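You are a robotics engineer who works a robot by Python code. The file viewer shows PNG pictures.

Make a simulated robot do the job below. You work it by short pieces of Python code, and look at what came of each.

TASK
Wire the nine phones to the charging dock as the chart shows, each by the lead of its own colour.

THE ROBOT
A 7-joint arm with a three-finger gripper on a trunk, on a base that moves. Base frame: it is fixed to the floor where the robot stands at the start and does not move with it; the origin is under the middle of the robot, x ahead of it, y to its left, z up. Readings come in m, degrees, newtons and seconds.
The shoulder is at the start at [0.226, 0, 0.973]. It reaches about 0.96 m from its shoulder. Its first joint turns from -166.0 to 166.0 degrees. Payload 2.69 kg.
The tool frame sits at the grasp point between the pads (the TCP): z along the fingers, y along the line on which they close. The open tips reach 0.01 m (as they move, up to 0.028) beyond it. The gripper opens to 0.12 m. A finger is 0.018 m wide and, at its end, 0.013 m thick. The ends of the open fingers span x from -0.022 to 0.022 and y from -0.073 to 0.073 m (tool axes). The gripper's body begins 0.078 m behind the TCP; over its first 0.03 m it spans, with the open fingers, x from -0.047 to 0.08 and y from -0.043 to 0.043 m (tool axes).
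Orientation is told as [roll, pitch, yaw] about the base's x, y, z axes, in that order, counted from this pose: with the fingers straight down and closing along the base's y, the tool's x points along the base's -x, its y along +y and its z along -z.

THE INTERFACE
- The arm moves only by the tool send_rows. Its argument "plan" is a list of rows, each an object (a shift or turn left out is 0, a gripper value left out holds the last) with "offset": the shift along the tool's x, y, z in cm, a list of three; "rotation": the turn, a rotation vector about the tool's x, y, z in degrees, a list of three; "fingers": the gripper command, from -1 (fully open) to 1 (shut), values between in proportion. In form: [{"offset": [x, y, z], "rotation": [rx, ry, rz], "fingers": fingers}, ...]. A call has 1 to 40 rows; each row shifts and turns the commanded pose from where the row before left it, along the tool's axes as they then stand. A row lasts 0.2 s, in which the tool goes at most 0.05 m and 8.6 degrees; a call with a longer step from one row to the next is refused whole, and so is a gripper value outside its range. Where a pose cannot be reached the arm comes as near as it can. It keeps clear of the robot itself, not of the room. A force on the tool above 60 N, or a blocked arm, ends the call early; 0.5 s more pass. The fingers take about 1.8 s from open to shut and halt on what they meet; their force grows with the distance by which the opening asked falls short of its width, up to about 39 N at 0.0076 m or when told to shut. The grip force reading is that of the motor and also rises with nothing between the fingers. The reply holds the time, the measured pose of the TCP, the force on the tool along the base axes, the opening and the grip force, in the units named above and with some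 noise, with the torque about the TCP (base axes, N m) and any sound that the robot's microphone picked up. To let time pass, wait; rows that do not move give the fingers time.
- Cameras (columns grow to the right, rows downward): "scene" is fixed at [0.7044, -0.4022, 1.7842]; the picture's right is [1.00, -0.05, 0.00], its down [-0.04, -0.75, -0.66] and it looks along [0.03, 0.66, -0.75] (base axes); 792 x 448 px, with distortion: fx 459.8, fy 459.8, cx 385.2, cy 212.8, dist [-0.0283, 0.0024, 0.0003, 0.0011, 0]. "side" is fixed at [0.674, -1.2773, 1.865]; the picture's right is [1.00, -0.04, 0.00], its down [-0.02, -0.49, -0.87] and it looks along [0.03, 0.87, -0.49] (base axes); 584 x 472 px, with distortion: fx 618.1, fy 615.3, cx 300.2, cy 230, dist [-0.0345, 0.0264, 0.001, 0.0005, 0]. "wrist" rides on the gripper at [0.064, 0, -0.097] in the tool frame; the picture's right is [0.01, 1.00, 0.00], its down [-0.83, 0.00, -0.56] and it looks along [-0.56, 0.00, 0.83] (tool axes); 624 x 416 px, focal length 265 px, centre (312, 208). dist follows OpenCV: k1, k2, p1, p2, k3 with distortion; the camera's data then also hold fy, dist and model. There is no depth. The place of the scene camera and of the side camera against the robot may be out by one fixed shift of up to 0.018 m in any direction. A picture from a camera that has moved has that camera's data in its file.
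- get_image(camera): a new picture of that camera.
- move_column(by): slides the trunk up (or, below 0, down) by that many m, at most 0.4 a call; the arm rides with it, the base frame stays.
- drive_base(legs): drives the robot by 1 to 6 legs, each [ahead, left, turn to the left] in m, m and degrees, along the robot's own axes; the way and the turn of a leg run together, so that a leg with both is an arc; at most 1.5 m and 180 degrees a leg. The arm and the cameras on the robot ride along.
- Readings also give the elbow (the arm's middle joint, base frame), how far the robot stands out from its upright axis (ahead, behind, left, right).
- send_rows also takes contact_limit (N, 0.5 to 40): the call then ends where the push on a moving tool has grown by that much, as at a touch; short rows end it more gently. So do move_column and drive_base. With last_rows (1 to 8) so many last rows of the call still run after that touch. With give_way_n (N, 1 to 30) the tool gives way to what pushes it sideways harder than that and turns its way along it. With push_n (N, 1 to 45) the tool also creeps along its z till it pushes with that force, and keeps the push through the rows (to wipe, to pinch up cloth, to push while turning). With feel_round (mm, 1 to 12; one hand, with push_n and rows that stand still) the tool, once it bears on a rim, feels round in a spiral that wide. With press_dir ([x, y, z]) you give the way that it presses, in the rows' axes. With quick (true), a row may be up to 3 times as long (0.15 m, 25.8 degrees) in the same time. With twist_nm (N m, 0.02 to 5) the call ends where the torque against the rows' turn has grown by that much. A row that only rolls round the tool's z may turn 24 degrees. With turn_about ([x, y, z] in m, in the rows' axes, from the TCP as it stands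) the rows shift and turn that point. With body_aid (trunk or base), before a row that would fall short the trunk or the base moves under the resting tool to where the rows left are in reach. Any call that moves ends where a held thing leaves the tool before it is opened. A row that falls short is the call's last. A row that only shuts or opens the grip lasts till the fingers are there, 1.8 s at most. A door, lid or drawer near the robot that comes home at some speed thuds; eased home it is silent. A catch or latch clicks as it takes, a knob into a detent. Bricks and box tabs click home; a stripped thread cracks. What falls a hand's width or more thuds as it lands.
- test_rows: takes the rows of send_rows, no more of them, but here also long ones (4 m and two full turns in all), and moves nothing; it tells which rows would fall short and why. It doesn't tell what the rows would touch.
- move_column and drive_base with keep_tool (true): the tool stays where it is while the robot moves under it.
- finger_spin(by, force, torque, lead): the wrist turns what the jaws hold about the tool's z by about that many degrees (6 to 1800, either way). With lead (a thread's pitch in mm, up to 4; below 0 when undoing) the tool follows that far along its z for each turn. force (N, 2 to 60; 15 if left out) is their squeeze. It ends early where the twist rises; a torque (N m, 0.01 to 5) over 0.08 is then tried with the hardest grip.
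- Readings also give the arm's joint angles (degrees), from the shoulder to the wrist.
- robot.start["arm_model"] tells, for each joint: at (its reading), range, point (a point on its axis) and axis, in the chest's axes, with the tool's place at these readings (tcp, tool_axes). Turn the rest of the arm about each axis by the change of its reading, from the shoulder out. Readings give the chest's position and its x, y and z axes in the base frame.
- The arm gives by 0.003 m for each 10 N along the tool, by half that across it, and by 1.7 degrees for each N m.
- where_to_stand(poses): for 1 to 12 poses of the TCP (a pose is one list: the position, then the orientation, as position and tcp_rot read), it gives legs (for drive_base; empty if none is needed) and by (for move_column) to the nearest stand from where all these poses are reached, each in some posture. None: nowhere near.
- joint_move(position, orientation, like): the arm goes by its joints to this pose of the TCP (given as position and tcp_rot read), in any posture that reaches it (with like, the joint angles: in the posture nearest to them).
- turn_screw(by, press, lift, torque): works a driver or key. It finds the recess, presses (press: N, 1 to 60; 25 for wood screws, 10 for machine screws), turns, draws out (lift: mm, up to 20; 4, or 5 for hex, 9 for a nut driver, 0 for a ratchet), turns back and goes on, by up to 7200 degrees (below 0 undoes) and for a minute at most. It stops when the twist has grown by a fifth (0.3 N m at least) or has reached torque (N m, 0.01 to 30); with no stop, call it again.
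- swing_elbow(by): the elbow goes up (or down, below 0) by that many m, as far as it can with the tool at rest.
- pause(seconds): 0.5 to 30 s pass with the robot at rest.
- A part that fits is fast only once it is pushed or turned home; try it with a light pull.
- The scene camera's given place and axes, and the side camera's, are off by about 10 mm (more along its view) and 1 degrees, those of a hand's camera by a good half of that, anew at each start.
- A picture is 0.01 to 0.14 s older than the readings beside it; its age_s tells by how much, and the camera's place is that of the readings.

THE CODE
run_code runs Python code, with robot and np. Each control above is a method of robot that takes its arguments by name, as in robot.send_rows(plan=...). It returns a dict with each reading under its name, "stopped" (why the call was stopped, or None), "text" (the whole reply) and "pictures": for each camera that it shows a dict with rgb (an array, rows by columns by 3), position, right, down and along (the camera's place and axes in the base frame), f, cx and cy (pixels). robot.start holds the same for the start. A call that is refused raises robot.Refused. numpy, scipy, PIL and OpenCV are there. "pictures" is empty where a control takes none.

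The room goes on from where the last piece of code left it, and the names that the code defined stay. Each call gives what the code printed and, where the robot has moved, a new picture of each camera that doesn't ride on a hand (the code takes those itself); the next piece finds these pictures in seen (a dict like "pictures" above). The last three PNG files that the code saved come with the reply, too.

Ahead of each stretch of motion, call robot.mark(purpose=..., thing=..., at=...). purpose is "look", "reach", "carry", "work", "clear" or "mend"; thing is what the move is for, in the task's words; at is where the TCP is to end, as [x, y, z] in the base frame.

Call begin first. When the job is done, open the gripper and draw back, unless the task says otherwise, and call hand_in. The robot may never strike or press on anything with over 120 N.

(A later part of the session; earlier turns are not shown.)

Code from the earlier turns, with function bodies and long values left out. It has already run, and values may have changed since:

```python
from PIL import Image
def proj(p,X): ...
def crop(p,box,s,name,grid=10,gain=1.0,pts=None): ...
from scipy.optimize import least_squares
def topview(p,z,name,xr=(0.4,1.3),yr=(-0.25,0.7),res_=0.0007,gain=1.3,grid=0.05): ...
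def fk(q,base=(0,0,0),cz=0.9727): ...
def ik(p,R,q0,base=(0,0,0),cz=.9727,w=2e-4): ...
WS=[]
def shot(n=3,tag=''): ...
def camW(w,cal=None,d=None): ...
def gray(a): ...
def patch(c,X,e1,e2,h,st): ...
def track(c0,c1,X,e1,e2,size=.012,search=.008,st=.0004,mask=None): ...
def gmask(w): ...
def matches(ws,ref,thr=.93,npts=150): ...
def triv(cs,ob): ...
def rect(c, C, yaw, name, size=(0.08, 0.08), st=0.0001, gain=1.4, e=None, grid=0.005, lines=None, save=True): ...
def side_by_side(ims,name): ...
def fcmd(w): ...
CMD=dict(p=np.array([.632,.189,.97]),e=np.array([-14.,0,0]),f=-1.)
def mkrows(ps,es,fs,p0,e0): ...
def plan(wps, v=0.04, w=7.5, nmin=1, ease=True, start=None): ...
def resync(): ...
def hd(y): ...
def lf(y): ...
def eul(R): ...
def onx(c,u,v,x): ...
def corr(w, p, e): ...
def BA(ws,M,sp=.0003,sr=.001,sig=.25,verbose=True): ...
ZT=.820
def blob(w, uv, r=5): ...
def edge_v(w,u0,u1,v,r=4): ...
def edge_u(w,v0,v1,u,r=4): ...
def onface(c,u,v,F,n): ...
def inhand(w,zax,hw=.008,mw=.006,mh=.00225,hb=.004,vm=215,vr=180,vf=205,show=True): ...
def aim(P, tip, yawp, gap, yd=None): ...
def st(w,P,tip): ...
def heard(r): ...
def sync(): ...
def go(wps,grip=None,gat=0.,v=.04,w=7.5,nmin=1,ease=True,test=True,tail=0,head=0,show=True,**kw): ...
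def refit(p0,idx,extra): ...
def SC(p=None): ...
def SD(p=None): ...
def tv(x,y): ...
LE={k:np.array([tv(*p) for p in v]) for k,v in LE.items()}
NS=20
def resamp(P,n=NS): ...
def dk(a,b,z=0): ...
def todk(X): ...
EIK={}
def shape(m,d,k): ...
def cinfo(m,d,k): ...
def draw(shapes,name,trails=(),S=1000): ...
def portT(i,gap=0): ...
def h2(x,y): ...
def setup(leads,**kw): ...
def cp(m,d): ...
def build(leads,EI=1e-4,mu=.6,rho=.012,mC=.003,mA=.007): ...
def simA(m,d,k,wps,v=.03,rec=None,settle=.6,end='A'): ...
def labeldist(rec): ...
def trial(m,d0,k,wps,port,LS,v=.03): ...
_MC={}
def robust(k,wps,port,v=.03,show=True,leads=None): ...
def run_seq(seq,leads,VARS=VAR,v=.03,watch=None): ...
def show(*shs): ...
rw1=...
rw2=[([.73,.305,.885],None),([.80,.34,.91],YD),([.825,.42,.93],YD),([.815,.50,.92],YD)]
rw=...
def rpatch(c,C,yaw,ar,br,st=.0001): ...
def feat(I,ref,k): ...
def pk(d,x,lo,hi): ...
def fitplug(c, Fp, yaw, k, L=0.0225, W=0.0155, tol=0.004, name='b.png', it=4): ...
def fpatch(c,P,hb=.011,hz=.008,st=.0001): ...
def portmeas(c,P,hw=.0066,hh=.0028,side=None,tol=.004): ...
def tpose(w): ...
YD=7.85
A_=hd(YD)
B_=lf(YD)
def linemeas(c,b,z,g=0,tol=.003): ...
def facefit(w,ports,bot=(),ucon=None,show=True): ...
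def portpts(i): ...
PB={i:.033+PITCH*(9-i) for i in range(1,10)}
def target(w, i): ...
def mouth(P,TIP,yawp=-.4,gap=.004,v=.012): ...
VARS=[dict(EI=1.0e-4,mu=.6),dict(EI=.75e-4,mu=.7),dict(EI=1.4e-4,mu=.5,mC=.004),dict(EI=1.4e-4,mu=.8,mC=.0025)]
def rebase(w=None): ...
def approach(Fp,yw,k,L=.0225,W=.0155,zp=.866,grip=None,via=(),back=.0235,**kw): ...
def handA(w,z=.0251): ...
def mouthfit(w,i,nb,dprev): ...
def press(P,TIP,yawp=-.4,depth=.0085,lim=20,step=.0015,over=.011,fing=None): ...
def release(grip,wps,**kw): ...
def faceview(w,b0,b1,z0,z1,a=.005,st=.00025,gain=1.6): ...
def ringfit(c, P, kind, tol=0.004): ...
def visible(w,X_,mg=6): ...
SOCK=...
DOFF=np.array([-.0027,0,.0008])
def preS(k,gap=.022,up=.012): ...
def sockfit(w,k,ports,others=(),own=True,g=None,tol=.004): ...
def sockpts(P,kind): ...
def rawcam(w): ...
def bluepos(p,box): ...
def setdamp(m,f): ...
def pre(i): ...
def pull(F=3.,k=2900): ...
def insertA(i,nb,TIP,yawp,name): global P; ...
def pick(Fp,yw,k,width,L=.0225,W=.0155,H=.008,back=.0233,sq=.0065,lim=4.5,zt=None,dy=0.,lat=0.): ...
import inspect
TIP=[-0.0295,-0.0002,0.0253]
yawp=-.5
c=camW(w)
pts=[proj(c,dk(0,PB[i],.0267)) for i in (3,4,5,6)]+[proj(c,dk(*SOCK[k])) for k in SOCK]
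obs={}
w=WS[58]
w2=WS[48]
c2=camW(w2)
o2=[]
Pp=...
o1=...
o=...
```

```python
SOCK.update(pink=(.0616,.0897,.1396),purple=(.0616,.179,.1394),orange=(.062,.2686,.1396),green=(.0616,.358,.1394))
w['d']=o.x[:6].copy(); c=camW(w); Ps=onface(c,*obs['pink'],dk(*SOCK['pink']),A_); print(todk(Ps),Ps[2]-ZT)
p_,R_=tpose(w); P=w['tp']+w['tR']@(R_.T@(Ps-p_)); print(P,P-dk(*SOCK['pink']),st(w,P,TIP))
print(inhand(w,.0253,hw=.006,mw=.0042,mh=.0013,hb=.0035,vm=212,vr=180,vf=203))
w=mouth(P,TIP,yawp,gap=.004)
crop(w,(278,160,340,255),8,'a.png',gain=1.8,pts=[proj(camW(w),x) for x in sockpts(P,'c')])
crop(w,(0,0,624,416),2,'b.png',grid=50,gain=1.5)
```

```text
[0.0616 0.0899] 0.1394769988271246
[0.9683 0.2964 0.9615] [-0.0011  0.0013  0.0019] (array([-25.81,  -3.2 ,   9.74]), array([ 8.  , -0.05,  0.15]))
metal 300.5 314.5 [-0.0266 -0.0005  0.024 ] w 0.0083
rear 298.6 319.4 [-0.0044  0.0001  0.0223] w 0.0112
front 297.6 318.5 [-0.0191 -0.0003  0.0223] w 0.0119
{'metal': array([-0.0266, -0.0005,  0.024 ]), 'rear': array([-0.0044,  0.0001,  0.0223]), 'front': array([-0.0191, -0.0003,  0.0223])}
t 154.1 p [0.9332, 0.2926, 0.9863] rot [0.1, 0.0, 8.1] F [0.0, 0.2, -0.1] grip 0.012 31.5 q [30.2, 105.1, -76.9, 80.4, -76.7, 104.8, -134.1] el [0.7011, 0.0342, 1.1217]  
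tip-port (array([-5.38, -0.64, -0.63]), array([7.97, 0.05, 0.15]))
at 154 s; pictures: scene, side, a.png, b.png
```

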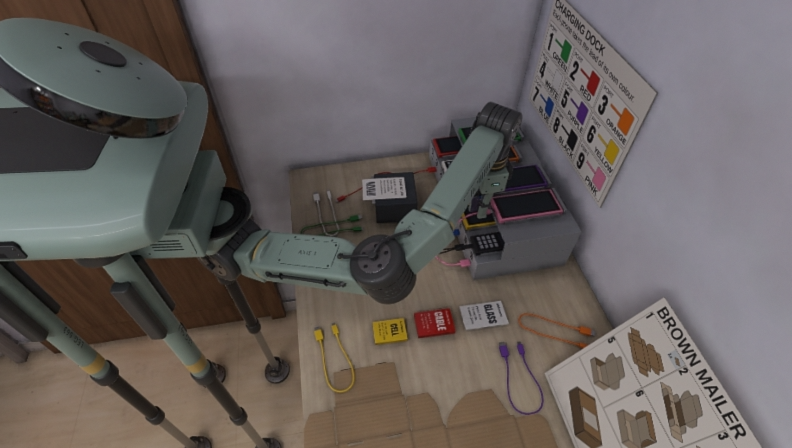

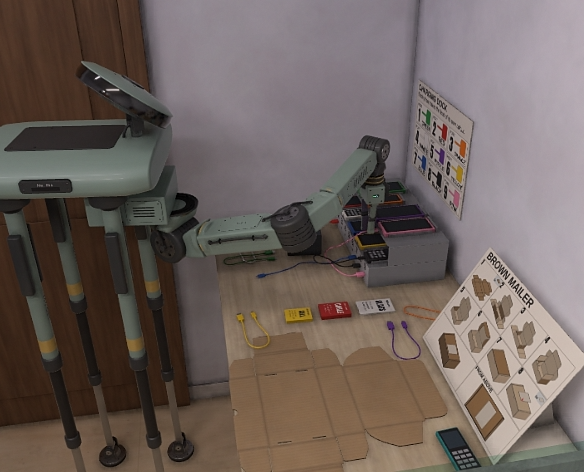

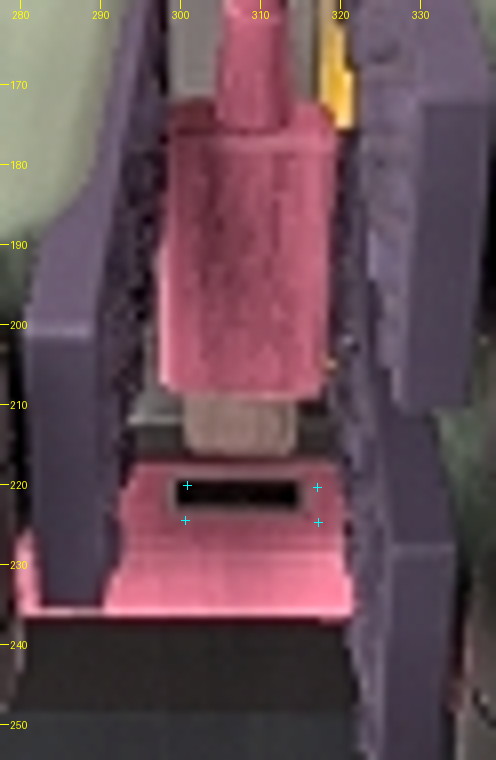

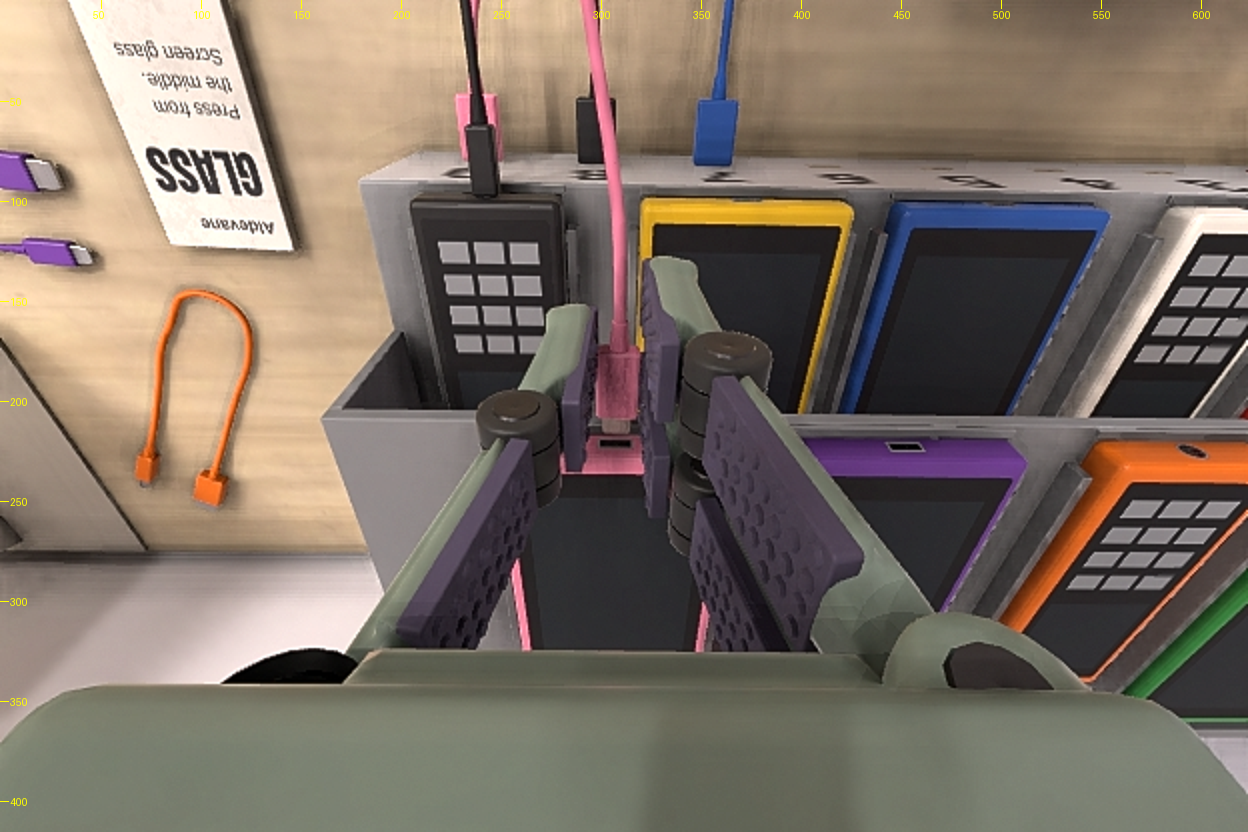

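```python
def smeas(c,k,g,tol=.003):
    X=dk(*SOCK[k])+g
    if k in('black','white','orange'): Pp,s=ringfit(c,X,'round',tol); return Pp,s
    Pp,wd,ht=portmeas(c,X,hw=.0048,hh=.0017,tol=tol); return Pp,(round(wd,4),round(ht,4))
def sfit(w,k,socks,ports=(),g=None,own=True,extra=(),pr=(.002,.003)):
    g=DOFF if g is None else g; w.pop('d',None); c=camW(w); ob=list(extra)
    for i in ports:
        Pp,wd,ht=portmeas(c,dk(0,PB[i],.0267)+g); ob.append((dk(0,PB[i],.0267),proj(c,Pp),.3))
    for j in list(socks)+([k] if own else []):
        Pp,s=smeas(c,j,g); ob.append((dk(*SOCK[j]),proj(c,Pp),(.25 if j==k else .6 if j in('black','white','orange') else .4))); print(j,np.round(proj(c,Pp),1),s)
    def f(v):
        q=camW(w,d=v); return np.concatenate([(proj(q,X_)-uv)/s for X_,uv,s in ob]+[(v[:3]+g)/pr[0],v[3:]/pr[1]])
    o=least_squares(f,np.zeros(6),x_scale=.001); w['d']=o.x; c=camW(w); Ps=dk(*SOCK[k])
    if own: Ps=onface(c,*ob[-1][1],Ps,A_)
    p,R=tpose(w); print('d',o.x,'res',np.round(o.fun[:2*len(ob)],1),'sock',todk(Ps),Ps[2]-ZT)
    return w['tp']+w['tR']@(R.T@(Ps-p))
TIP=[-0.0297,-0.0005,0.0253]
Pold=P.copy(); P=sfit(w,'pink',['purple','orange'],g=Pold-dk(*SOCK['pink'])); print(P-Pold,st(w,P,TIP))
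```

```text
purple [452.1 223. ] (np.float64(0.0092), np.float64(0.0028))
orange [595.7 225.2] 36.933163
pink [307.2 221.2] (np.float64(0.0094), np.float64(0.0033))
d [ 0.0016 -0.0001 -0.0016 -0.0011 -0.0002 -0.0004] res [ 0.6 -0.4 -0.5  0.3 -0.1  0.2] sock [0.0616 0.0897] 0.13955696377099924
[-0.0005 -0.0012 -0.0004] (array([-4.48,  0.18, -0.28]), array([7.97, 0.05, 0.15]))
at 154 s; pictures: none, as the robot has not moved
```

```python
robot.mark(purpose='work',thing='press pink plug into the pink phone',at=[float(x) for x in P-A_*.023+[0,0,.025]])
im=[WS[-1]]
r=press(P,TIP,yawp,depth=.007,lim=17); im.append(WS[-1])
if heard(r): pull(); print(st(WS[-1],P,TIP)); im.append(WS[-1])
def strip(im,name='a.png',gain=1.8): side_by_side([Image.fromarray(np.clip(x['rgb'][160:255,278:340]*gain,0,255).astype(np.uint8)).resize((372,570),Image.BICUBIC) for x in im],name)
strip(im)
```

```text
t 156.9 p [0.9447, 0.2933, 0.9885] rot [0.0, 0.7, 8.7] F [-4.3, -1.0, -0.6] grip 0.012 31.6 q [28.0, 105.2, -77.8, 76.3, -77.2, 105.7, -136.9] el [0.7064, 0.0452, 1.1226] STOP stopped in row 12: the force on the tool changed by as much as was asked; the commanded pose now lies on the row's line, as far along as the tool got
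['heard: snap'] [-0.07, 0.1, 0.04]
tip-port (array([ 6.13,  0.84, -0.05]), array([ 8.74,  0.71, -0.11]))
t 158.2 p [0.9443, 0.2934, 0.9881] rot [-0.4, -0.1, 8.4] F [-0.7, 0.6, -1.1] grip 0.012 31.3 q [28.5, 105.3, -77.7, 77.5, -77.6, 105.1, -136.1] el [0.7064, 0.0416, 1.1239]  
t 159.1 p [0.943, 0.2942, 0.9882] rot [-0.4, -0.2, 8.3] F [-0.2, 0.7, -1.0] grip 0.012 31.5 q [28.6, 105.4, -77.6, 77.7, -77.5, 105.1, -135.8] el [0.7033, 0.0435, 1.1217]  
(array([5.82, 1.58, 0.97]), array([ 8.37, -0.22, -0.29]))
at 159 s; pictures: scene, side, a.png
```

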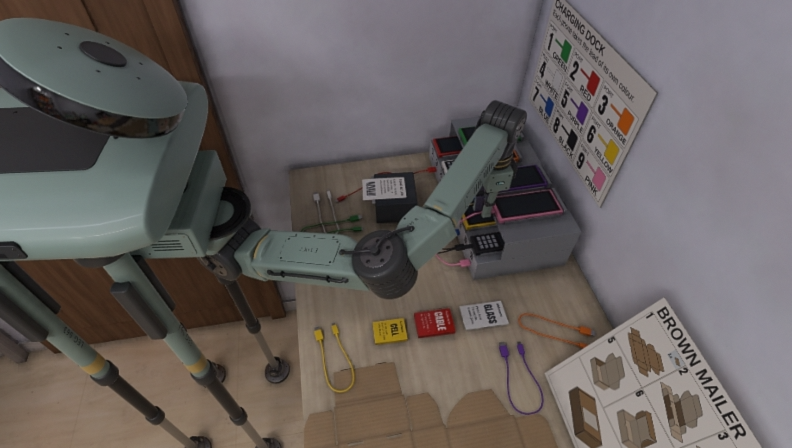

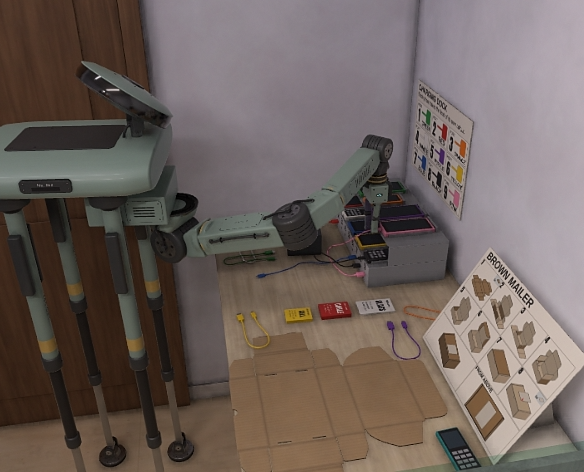

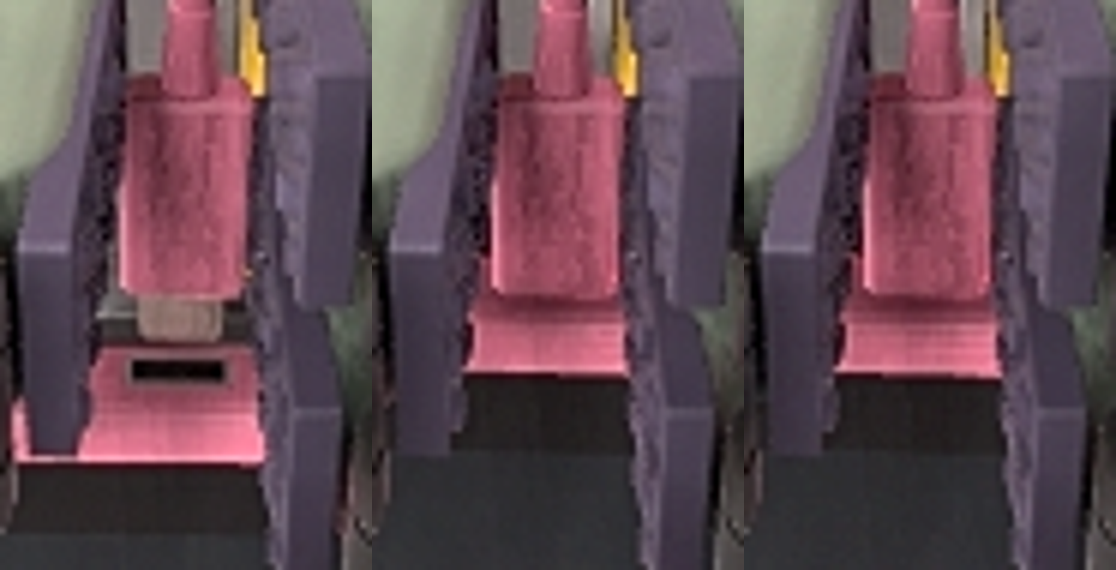

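```python
r=go([(CMD['p']-A_*.0011,None)],v=.0007,ease=False,test=False,tail=2); print(r.get('mean force'))
w=shot(2,'pull'); print(st(w,P,TIP)); strip([WS[-2],w])
```

```text
t 160.0 p [0.9428, 0.2938, 0.9883] rot [-0.1, -0.3, 8.4] F [2.8, 2.2, -1.6] grip 0.012 30.6 q [28.9, 105.4, -77.5, 78.0, -77.5, 104.9, -135.9] el [0.7037, 0.0383, 1.1209]  
[3.38, 2.74, -2.17]
(array([3.93, 2.07, 1.81]), array([ 8.4 , -0.3 , -0.27]))
at 160 s; pictures: scene, side, a.png
```

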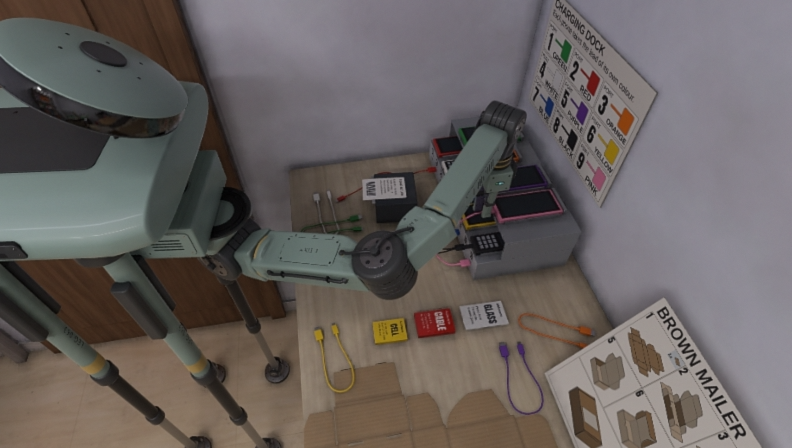

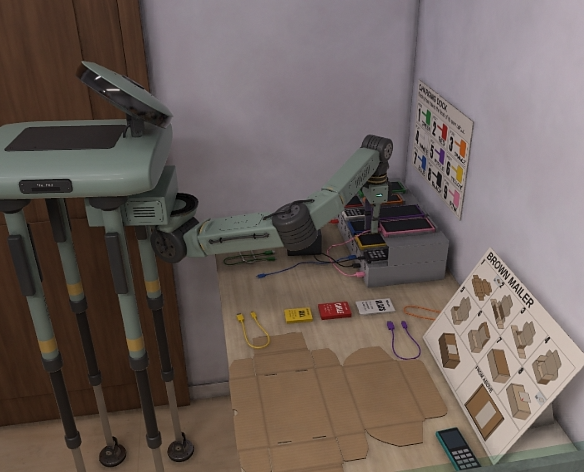

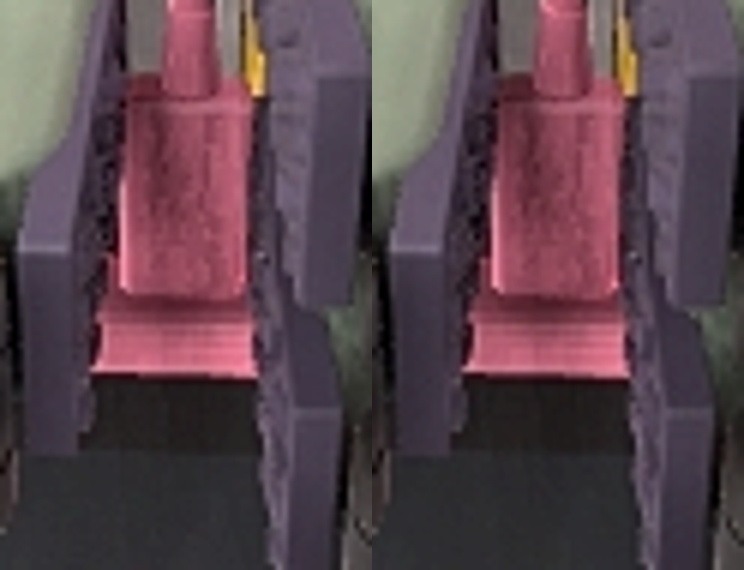

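```python
for j in (33,43,15,1,0):
    c=camW(WS[j]); print(j,[np.round(proj(c,[x,y,ZT])) for x,y in [(.54,.36),(.63,.40),(.52,.48)]])
topview(SC(),ZT+.002,'a.png',xr=(.44,.95),yr=(.1,.68),res_=.0006)
```

```text
33 [array([163., 205.]), array([87., 80.]), array([ 14., 197.])]
43 [array([ 5., 15.]), array([115., 145.]), array([179., -11.])]
15 [array([155.,  -8.]), array([199.,  86.]), array([266.,  -9.])]
1 [array([323., 119.]), array([345., 174.]), array([408., 106.])]
0 [array([340., 170.]), array([358., 214.]), array([415., 160.])]
at 160 s; pictures: a.png
```

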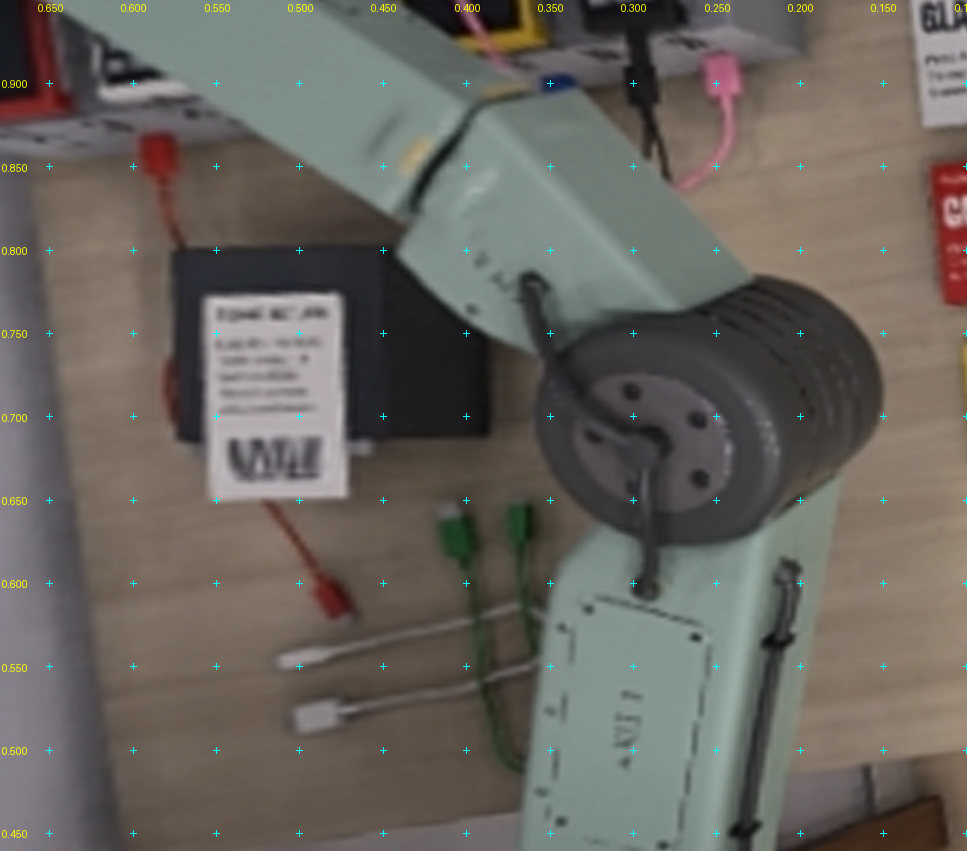

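```python
a=rect(camW(WS[33]),[.56,.40,ZT+.002],0,'',size=(.2,.22),st=.0003,gain=1.6,grid=.02,save=False)
b=rect(camW(WS[1]),[.56,.40,ZT+.002],0,'',size=(.2,.22),st=.0003,gain=1.6,grid=.02,save=False)
side_by_side([a,b],'a.png')
rect(camW(WS[33]),[.565,.365,ZT+.003],0,'b.png',size=(.08,.09),st=.0001,gain=1.6,grid=.01)
print(LE['green'],LE['white'],NS,EIK)
```

```text
[[0.619  0.4025]
 [0.58   0.396 ]
 [0.5425 0.39  ]
 [0.515  0.3825]
 [0.496  0.375 ]
 [0.49   0.36  ]
 [0.497  0.345 ]
 [0.5125 0.34  ]
 [0.5425 0.349 ]
 [0.58   0.356 ]
 [0.629  0.3615]] [[0.5245 0.474 ]
 [0.5315 0.435 ]
 [0.5385 0.395 ]
 [0.548  0.37  ]
 [0.554  0.354 ]
 [0.57   0.3465]
 [0.5825 0.354 ]
 [0.5865 0.3685]
 [0.5765 0.4   ]
 [0.5665 0.445 ]
 [0.559  0.4865]] 20 {'black': 0.7, 'white': 0.7, 'green': 1.5, 'yellow': 1.5, 'purple': 1.5}
at 160 s; pictures: a.png, b.png
```

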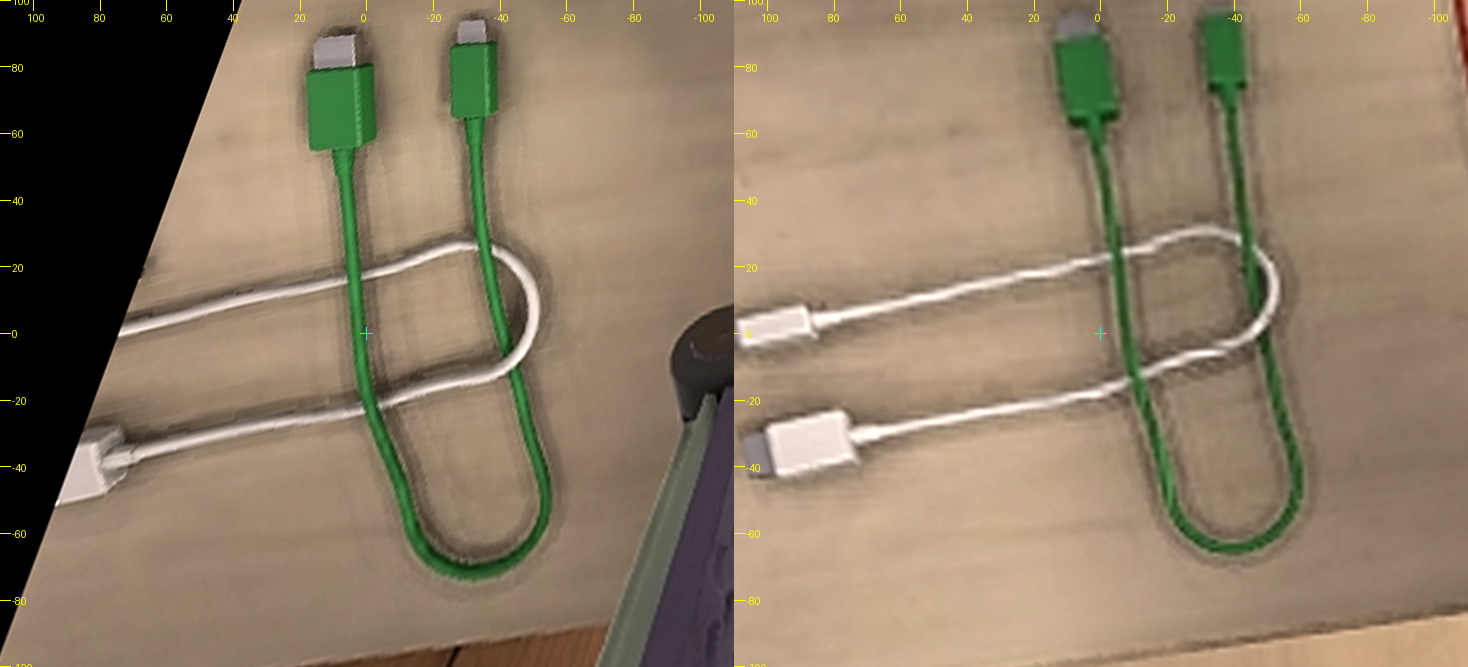

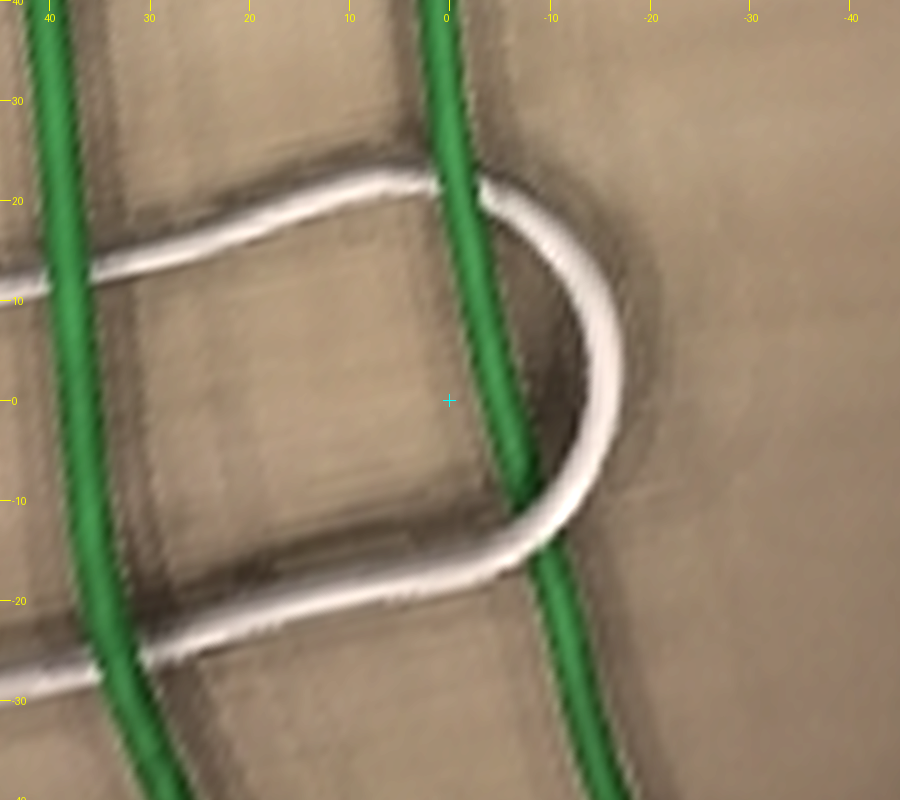

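```python
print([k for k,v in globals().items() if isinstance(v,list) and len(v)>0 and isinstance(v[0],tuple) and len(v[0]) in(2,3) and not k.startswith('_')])
print(list(_MC.keys())); import os,time; print(os.cpu_count())
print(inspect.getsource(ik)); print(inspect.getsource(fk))
topview(camW(WS[48]),ZT+.002,'a.png',xr=(.44,.95),yr=(.1,.68),res_=.0006)
```

```text
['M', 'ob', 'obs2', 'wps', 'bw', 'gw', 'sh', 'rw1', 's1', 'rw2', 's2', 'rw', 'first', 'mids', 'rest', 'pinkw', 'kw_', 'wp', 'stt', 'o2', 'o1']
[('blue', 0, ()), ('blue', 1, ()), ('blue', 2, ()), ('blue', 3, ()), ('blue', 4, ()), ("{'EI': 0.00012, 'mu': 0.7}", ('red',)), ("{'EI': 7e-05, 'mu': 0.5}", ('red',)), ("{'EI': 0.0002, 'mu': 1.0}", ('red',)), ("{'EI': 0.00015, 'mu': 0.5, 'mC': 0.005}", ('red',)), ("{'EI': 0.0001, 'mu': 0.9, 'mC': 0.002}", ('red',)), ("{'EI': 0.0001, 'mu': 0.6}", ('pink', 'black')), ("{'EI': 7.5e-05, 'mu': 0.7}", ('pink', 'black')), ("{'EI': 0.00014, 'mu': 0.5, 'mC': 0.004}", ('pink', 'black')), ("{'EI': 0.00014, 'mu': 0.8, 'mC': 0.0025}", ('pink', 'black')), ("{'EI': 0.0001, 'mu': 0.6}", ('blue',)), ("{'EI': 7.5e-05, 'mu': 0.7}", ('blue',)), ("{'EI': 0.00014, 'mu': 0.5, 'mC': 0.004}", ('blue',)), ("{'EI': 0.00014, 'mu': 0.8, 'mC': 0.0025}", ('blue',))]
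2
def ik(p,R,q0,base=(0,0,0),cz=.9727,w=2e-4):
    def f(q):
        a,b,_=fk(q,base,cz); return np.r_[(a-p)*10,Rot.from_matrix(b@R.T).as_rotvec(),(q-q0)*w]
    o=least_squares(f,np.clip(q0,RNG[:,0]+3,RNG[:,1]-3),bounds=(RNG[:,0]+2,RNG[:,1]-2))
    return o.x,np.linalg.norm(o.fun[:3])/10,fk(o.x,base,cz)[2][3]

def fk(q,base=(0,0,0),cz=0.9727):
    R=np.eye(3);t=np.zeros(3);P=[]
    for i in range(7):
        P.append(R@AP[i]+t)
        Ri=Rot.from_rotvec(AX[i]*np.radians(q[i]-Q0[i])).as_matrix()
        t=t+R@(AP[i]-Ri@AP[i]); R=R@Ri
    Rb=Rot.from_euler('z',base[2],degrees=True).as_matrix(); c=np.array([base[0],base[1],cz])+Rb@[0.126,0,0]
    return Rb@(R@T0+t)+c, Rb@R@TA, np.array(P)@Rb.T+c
at 160 s; pictures: a.png
```

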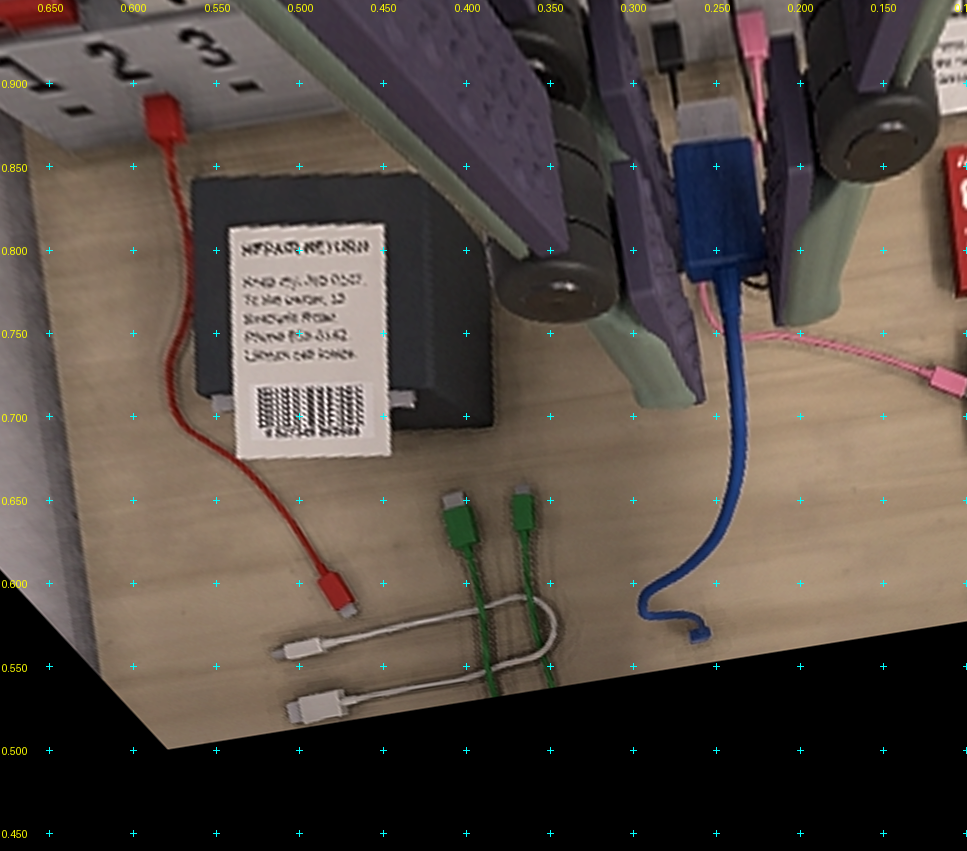

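```python
print(rw); print(rw1); print(rw2)
def ainfo(m,d,k):
    Rm=d.body('A'+k).xmat.reshape(3,3); p=d.body('A'+k).xpos+Rm[:,0]*.011
    return np.round(p,3),round(np.degrees(np.arctan2(Rm[1,0],Rm[0,0]))),round(Rm[2,2],2)
t0=time.time()
base_={}
for i,va in enumerate(VARS):
    base_[i]=setup(['green','white'],**va)
print(time.time()-t0)
m,d=base_[0]; print(np.round(shape(m,d,'green')[:,2]-ZT,4)); print(np.round(shape(m,d,'white')[:,2]-ZT,4))
def tryg(wps,name=None,v=.025):
    ims=[]
    for i in base_:
        m,d=base_[i]; d=cp(m,d); simA(m,d,'green',wps,v=v,settle=.5); sh=[(k,shape(m,d,k)) for k in('green','white')]
        print(i,'white A',ainfo(m,d,'white'),'C',cinfo(m,d,'white')[0],'zmax',round(sh[1][1][:,2].max()-ZT,3),'greenC',cinfo(m,d,'green')[0]); ims.append(draw(sh,None).crop((50,450,500,800)))
    if name: side_by_side(ims,name)
t0=time.time()
tryg([((.61,.404,.89),8),((.53,.40,.98),8),((.47,.39,1.04),8),((.45,.39,1.11),8)],'a.png'); print(time.time()-t0)
tryg([((.61,.404,.89),8),((.56,.41,1.0),8),((.52,.42,1.11),8)],'b.png')
```

```text
[([0.7, 0.305, 0.93], None), ([0.655, 0.34, 1.075], 8.0), ([0.61, 0.43, 1.115], 8), ([0.605, 0.54, 1.115], 8.0), ([0.645, 0.58, 1.055], 8), ([0.75, 0.565, 0.955], 7.6)]
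[([0.7, 0.3, 0.93], None), ([0.66, 0.35, 1.1], None), ([0.63, 0.45, 1.135], 8), ([0.62, 0.535, 1.11], 8), ([0.66, 0.56, 1.04], 7.6), ([0.75, 0.555, 0.955], 7.6)]
[([0.73, 0.305, 0.885], None), ([0.8, 0.34, 0.91], 7.6), ([0.825, 0.42, 0.93], 7.6), ([0.815, 0.5, 0.92], 7.6)]
2.795975685119629
[0.004  0.004  0.0041 0.0045 0.0049 0.0053 0.0054 0.0051 0.0045 0.0038 0.0029 0.002  0.0016 0.0016 0.0018 0.0021 0.0028 0.0039 0.0047 0.0048 0.0044 0.0038
 0.0029]
[0.004  0.004  0.0037 0.0029 0.0021 0.0016 0.0016 0.0023 0.0038 0.0057 0.0059 0.0037 0.0016 0.0015 0.0016 0.0017 0.0019 0.0023 0.0028 0.0034 0.0038 0.004
 0.0041]
0 white A (array([0.517, 0.494, 0.827]), 46, np.float64(0.87)) C [0.535 0.47  0.824] zmax 0.068 greenC [0.453 0.39  0.832]
1 white A (array([0.516, 0.494, 0.824]), 54, np.float64(1.0)) C [0.543 0.475 0.825] zmax 0.07 greenC [0.477 0.385 0.832]
2 white A (array([0.524, 0.488, 0.828]), 48, np.float64(-0.0)) C [0.535 0.47  0.824] zmax 0.051 greenC [0.43  0.387 0.834]
3 white A (array([0.523, 0.487, 0.829]), 47, np.float64(-0.0)) C [0.53  0.47  0.824] zmax 0.061 greenC [0.433 0.387 0.843]
14.796116828918457
0 white A (array([0.515, 0.497, 0.828]), 49, np.float64(0.91)) C [0.552 0.493 0.827] zmax 0.091 greenC [0.509 0.38  0.839]
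1 white A (array([0.514, 0.492, 0.824]), 59, np.float64(1.0)) C [0.556 0.496 0.825] zmax 0.081 greenC [0.517 0.376 0.832]
2 white A (array([0.526, 0.488, 0.83 ]), 60, np.float64(-0.0)) C [0.542 0.48  0.824] zmax 0.063 greenC [0.469 0.376 0.838]
3 white A (array([0.526, 0.487, 0.83 ]), 64, np.float64(0.0)) C [0.545 0.484 0.824] zmax 0.043 greenC [0.473 0.383 0.85 ]
at 160 s; pictures: a.png, b.png
```

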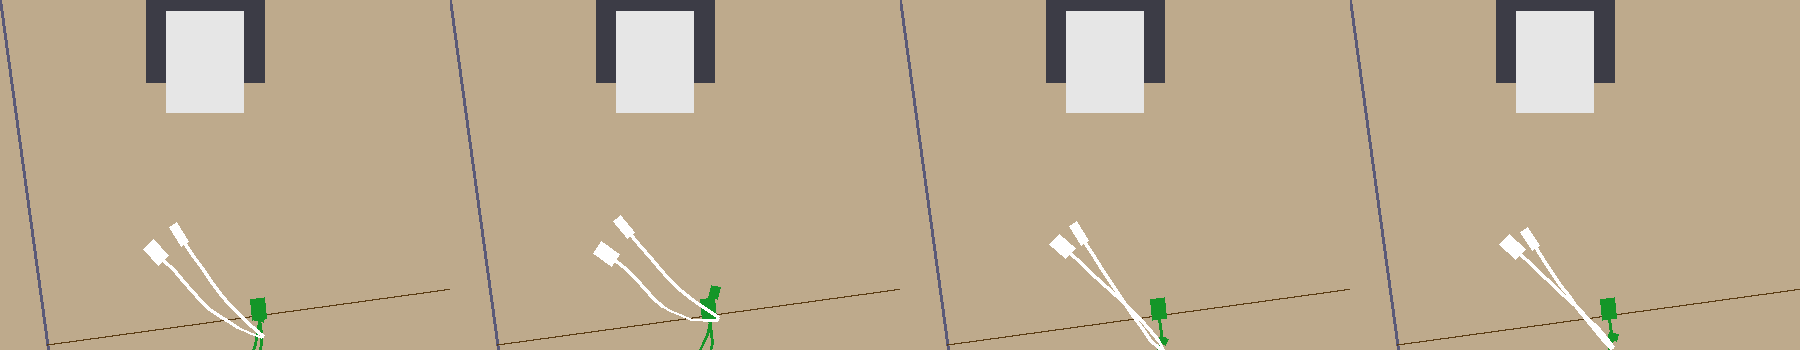

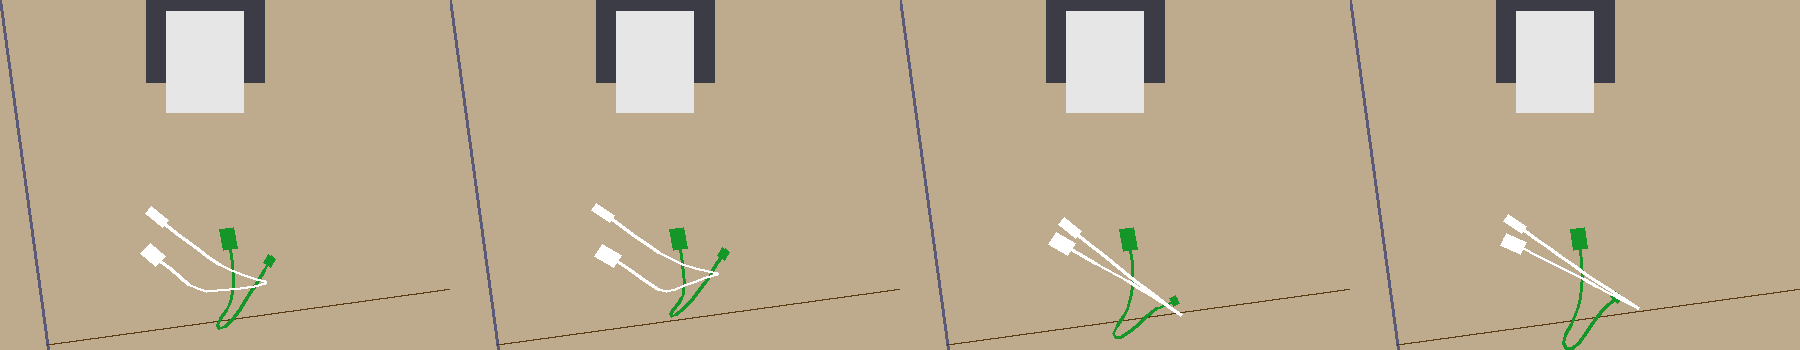

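```python
def tryg(wps,name=None,v=.025,box=(50,450,650,800),idx=None):
    ims=[];out=[]
    for i in (idx or base_):
        m,d=base_[i]; d=cp(m,d); simA(m,d,'green',wps,v=v,settle=.5); sh=[(k,shape(m,d,k)) for k in('green','white')]
        print(i,'white A',ainfo(m,d,'white'),'C',cinfo(m,d,'white')[0],'U',np.round(sh[1][1][11]-[0,0,ZT],3),'greenC',cinfo(m,d,'green')[0]); ims.append(draw(sh,None).crop(box)); out.append((m,d))
    if name: side_by_side([x.resize((x.width*3//4,x.height*3//4)) for x in ims],name)
    return out
tryg([((.615,.40,.88),8),((.58,.32,.93),8),((.55,.22,1.0),8),((.55,.18,1.06),8)],'a.png')
tryg([((.615,.40,.88),8),((.58,.33,.96),8),((.56,.27,1.05),8),((.56,.25,1.125),8)],'b.png')
_=tryg([((.615,.40,.88),8),((.62,.33,.96),8),((.63,.27,1.05),8),((.63,.25,1.125),8)],'c.png')
```

```text
0 white A (array([0.52 , 0.466, 0.824]), 94, np.float64(1.0)) C [0.554 0.452 0.826] U [0.525 0.322 0.046] greenC [0.544 0.342 0.83 ]
1 white A (array([0.521, 0.483, 0.824]), 98, np.float64(1.0)) C [0.554 0.467 0.826] U [0.531 0.338 0.045] greenC [0.552 0.359 0.831]
2 white A (array([0.531, 0.448, 0.828]), 93, np.float64(-0.0)) C [0.55  0.44  0.824] U [0.533 0.302 0.039] greenC [0.541 0.318 0.83 ]
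3 white A (array([0.529, 0.449, 0.828]), 91, np.float64(-0.0)) C [0.549 0.437 0.824] U [0.527 0.303 0.042] greenC [0.535 0.318 0.83 ]
0 white A (array([0.542, 0.476, 0.824]), 89, np.float64(-1.0)) C [0.564 0.462 0.824] U [0.537 0.331 0.039] greenC [0.529 0.342 0.848]
1 white A (array([0.532, 0.485, 0.828]), 95, np.float64(-0.0)) C [0.56  0.462 0.824] U [0.537 0.345 0.065] greenC [0.536 0.35  0.841]
2 white A (array([0.531, 0.482, 0.829]), 90, np.float64(-0.0)) C [0.561 0.472 0.824] U [0.524 0.338 0.046] greenC [0.524 0.348 0.857]
3 white A (array([0.543, 0.479, 0.825]), 83, np.float64(-1.0)) C [0.562 0.468 0.825] U [0.517 0.341 0.05 ] greenC [0.52  0.349 0.859]
0 white A (array([0.542, 0.463, 0.829]), 109, np.float64(-0.0)) C [0.577 0.461 0.824] U [0.579 0.326 0.056] greenC [0.58  0.331 0.844]
1 white A (array([0.554, 0.466, 0.824]), 98, np.float64(-1.0)) C [0.587 0.448 0.824] U [0.578 0.32  0.033] greenC [0.568 0.327 0.842]
2 white A (array([0.541, 0.46 , 0.828]), 106, np.float64(-0.0)) C [0.573 0.459 0.824] U [0.571 0.319 0.044] greenC [0.569 0.33  0.856]
3 white A (array([0.552, 0.468, 0.825]), 103, np.float64(-1.0)) C [0.578 0.46  0.824] U [0.572 0.328 0.049] greenC [0.565 0.337 0.857]
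at 160 s; pictures: a.png, b.png, c.png
```

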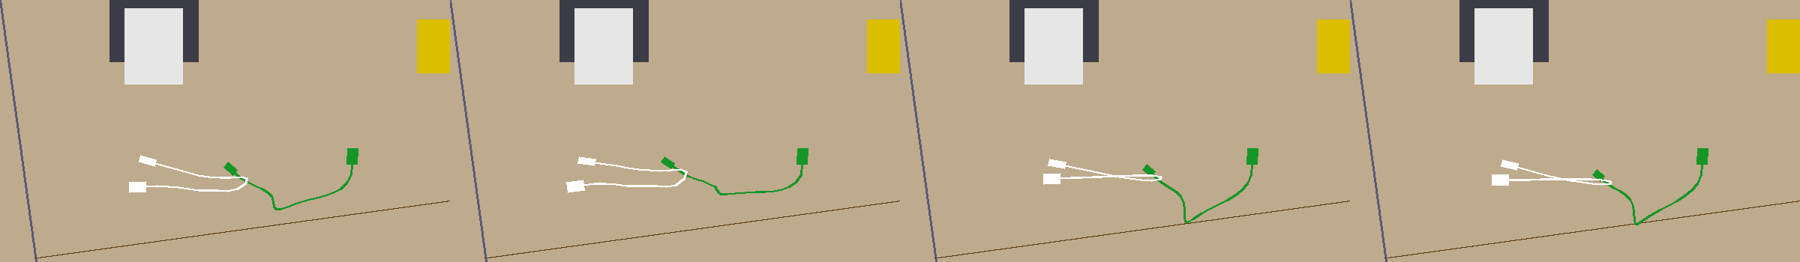

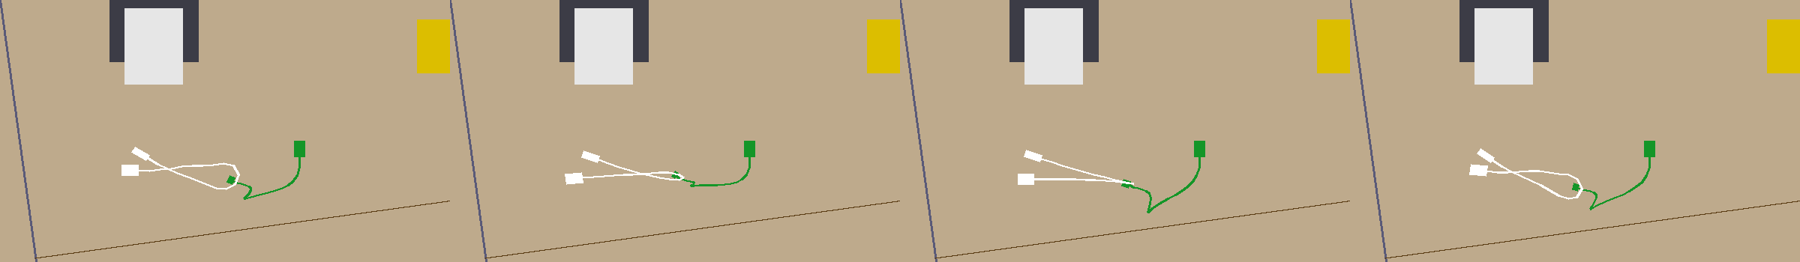

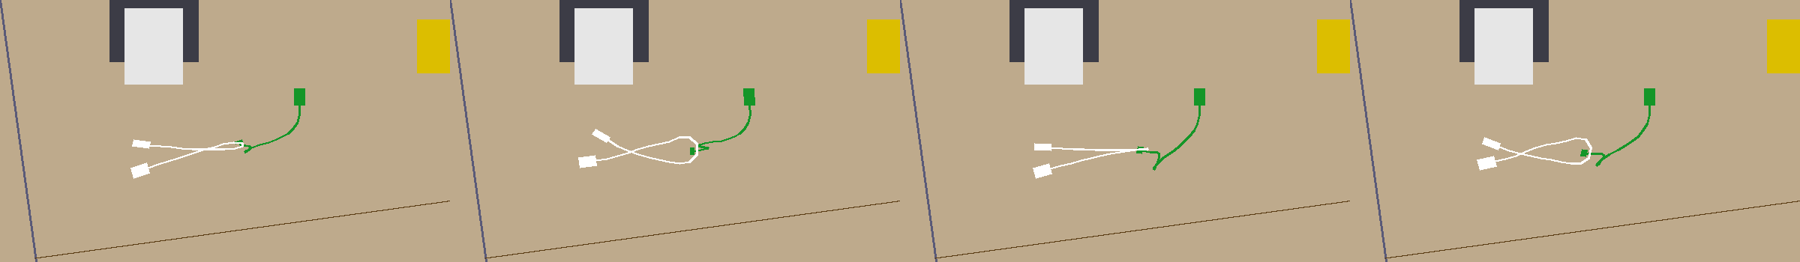

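```python
tryg([((.615,.40,.88),8),((.58,.32,.90),8),((.55,.2,.92),8),((.55,.05,.94),8),((.55,-.02,.94),8)],'a.png',box=(50,450,800,800))
tryg([((.615,.40,.88),8),((.58,.32,.90),8),((.62,.2,.93),8),((.70,.1,.95),8),((.76,.04,.95),8)],'b.png',box=(50,400,800,800))
_=tryg([((.615,.40,.88),8),((.58,.33,.96),8),((.58,.25,1.05),8),((.60,.15,1.1),8),((.60,.08,1.1),8)],'c.png',box=(50,450,800,800))
```

```text
0 white A (array([0.503, 0.349, 0.824]), 92, np.float64(1.0)) C [0.516 0.344 0.825] U [0.511 0.2   0.018] greenC [0.532 0.235 0.827]
1 white A (array([0.509, 0.357, 0.824]), 92, np.float64(1.0)) C [0.522 0.349 0.825] U [0.514 0.207 0.017] greenC [0.536 0.241 0.827]
2 white A (array([0.495, 0.327, 0.824]), 92, np.float64(1.0)) C [0.509 0.324 0.826] U [0.504 0.179 0.018] greenC [0.522 0.209 0.826]
3 white A (array([0.497, 0.346, 0.824]), 92, np.float64(1.0)) C [0.511 0.341 0.826] U [0.505 0.198 0.022] greenC [0.525 0.234 0.828]
0 white A (array([0.553, 0.354, 0.824]), 119, np.float64(1.0)) C [0.566 0.357 0.826] U [0.631 0.228 0.022] greenC [0.631 0.267 0.827]
1 white A (array([0.554, 0.364, 0.824]), 119, np.float64(1.0)) C [0.569 0.363 0.826] U [0.629 0.234 0.021] greenC [0.632 0.272 0.827]
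2 white A (array([0.554, 0.343, 0.824]), 119, np.float64(1.0)) C [0.57  0.346 0.827] U [0.627 0.214 0.023] greenC [0.626 0.243 0.827]
3 white A (array([0.549, 0.348, 0.824]), 119, np.float64(1.0)) C [0.564 0.35  0.826] U [0.625 0.222 0.027] greenC [0.625 0.262 0.828]
0 white A (array([0.539, 0.361, 0.829]), 98, np.float64(-0.9)) C [0.55  0.354 0.825] U [0.554 0.215 0.038] greenC [0.548 0.225 0.845]
1 white A (array([0.53 , 0.37 , 0.828]), 100, np.float64(-0.0)) C [0.541 0.351 0.825] U [0.558 0.226 0.05 ] greenC [0.549 0.234 0.844]
2 white A (array([0.544, 0.316, 0.824]), 97, np.float64(-1.0)) C [0.559 0.318 0.824] U [0.545 0.173 0.026] greenC [0.547 0.18  0.835]
3 white A (array([0.546, 0.358, 0.825]), 96, np.float64(-1.0)) C [0.56  0.352 0.824] U [0.558 0.215 0.04 ] greenC [0.551 0.226 0.851]
at 160 s; pictures: none, as the robot has not moved
```

```python
t0=time.time()
b3={}
for i,va in enumerate(VARS):
    m,d=setup(['red','green','white'],**va); setdamp(m,.025)
    simA(m,d,'red',[([0.7, 0.305, 0.93], None), ([0.655, 0.34, 1.075], 8.0), ([0.61, 0.43, 1.125], 8), ([0.605, 0.54, 1.115], 8.0), ([0.645, 0.58, 1.055], 8), ([0.75, 0.565, 0.955], 7.6),pre(2)],v=.02,settle=.3); simA(m,d,'red',[(portT(2),YD)],v=.012,settle=.5)
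    print(cinfo(m,d,'red'),ainfo(m,d,'white'),ainfo(m,d,'green')); b3[i]=(m,d)
print(time.time()-t0)
side_by_side([draw([(k,shape(m,d,k)) for k in('red','green','white')],None).crop((0,300,450,800)) for m,d in b3.values()],'a.png')
```

```text
(array([0.586, 0.537, 0.823]), array([-0.286,  0.381]), 'hd', -158, 'up', np.float64(1.0)) (array([0.522, 0.485, 0.824]), 105, np.float64(1.0)) (array([0.63 , 0.403, 0.824]), 11, np.float64(1.0))
(array([0.587, 0.484, 0.823]), array([-0.291,  0.33 ]), 'hd', -150, 'up', np.float64(1.0)) (array([0.522, 0.485, 0.824]), 105, np.float64(1.0)) (array([0.63 , 0.403, 0.824]), 11, np.float64(1.0))
(array([0.603, 0.529, 0.823]), array([-0.269,  0.372]), 'hd', 171, 'up', np.float64(-1.0)) (array([0.522, 0.485, 0.824]), 104, np.float64(1.0)) (array([0.63 , 0.403, 0.824]), 11, np.float64(1.0))
(array([0.601, 0.527, 0.831]), array([-0.272,  0.37 ]), 'hd', 150, 'up', np.float64(-0.56)) (array([0.522, 0.485, 0.824]), 104, np.float64(1.0)) (array([0.63 , 0.403, 0.824]), 11, np.float64(1.0))
31.71214008331299
at 160 s; pictures: a.png
```

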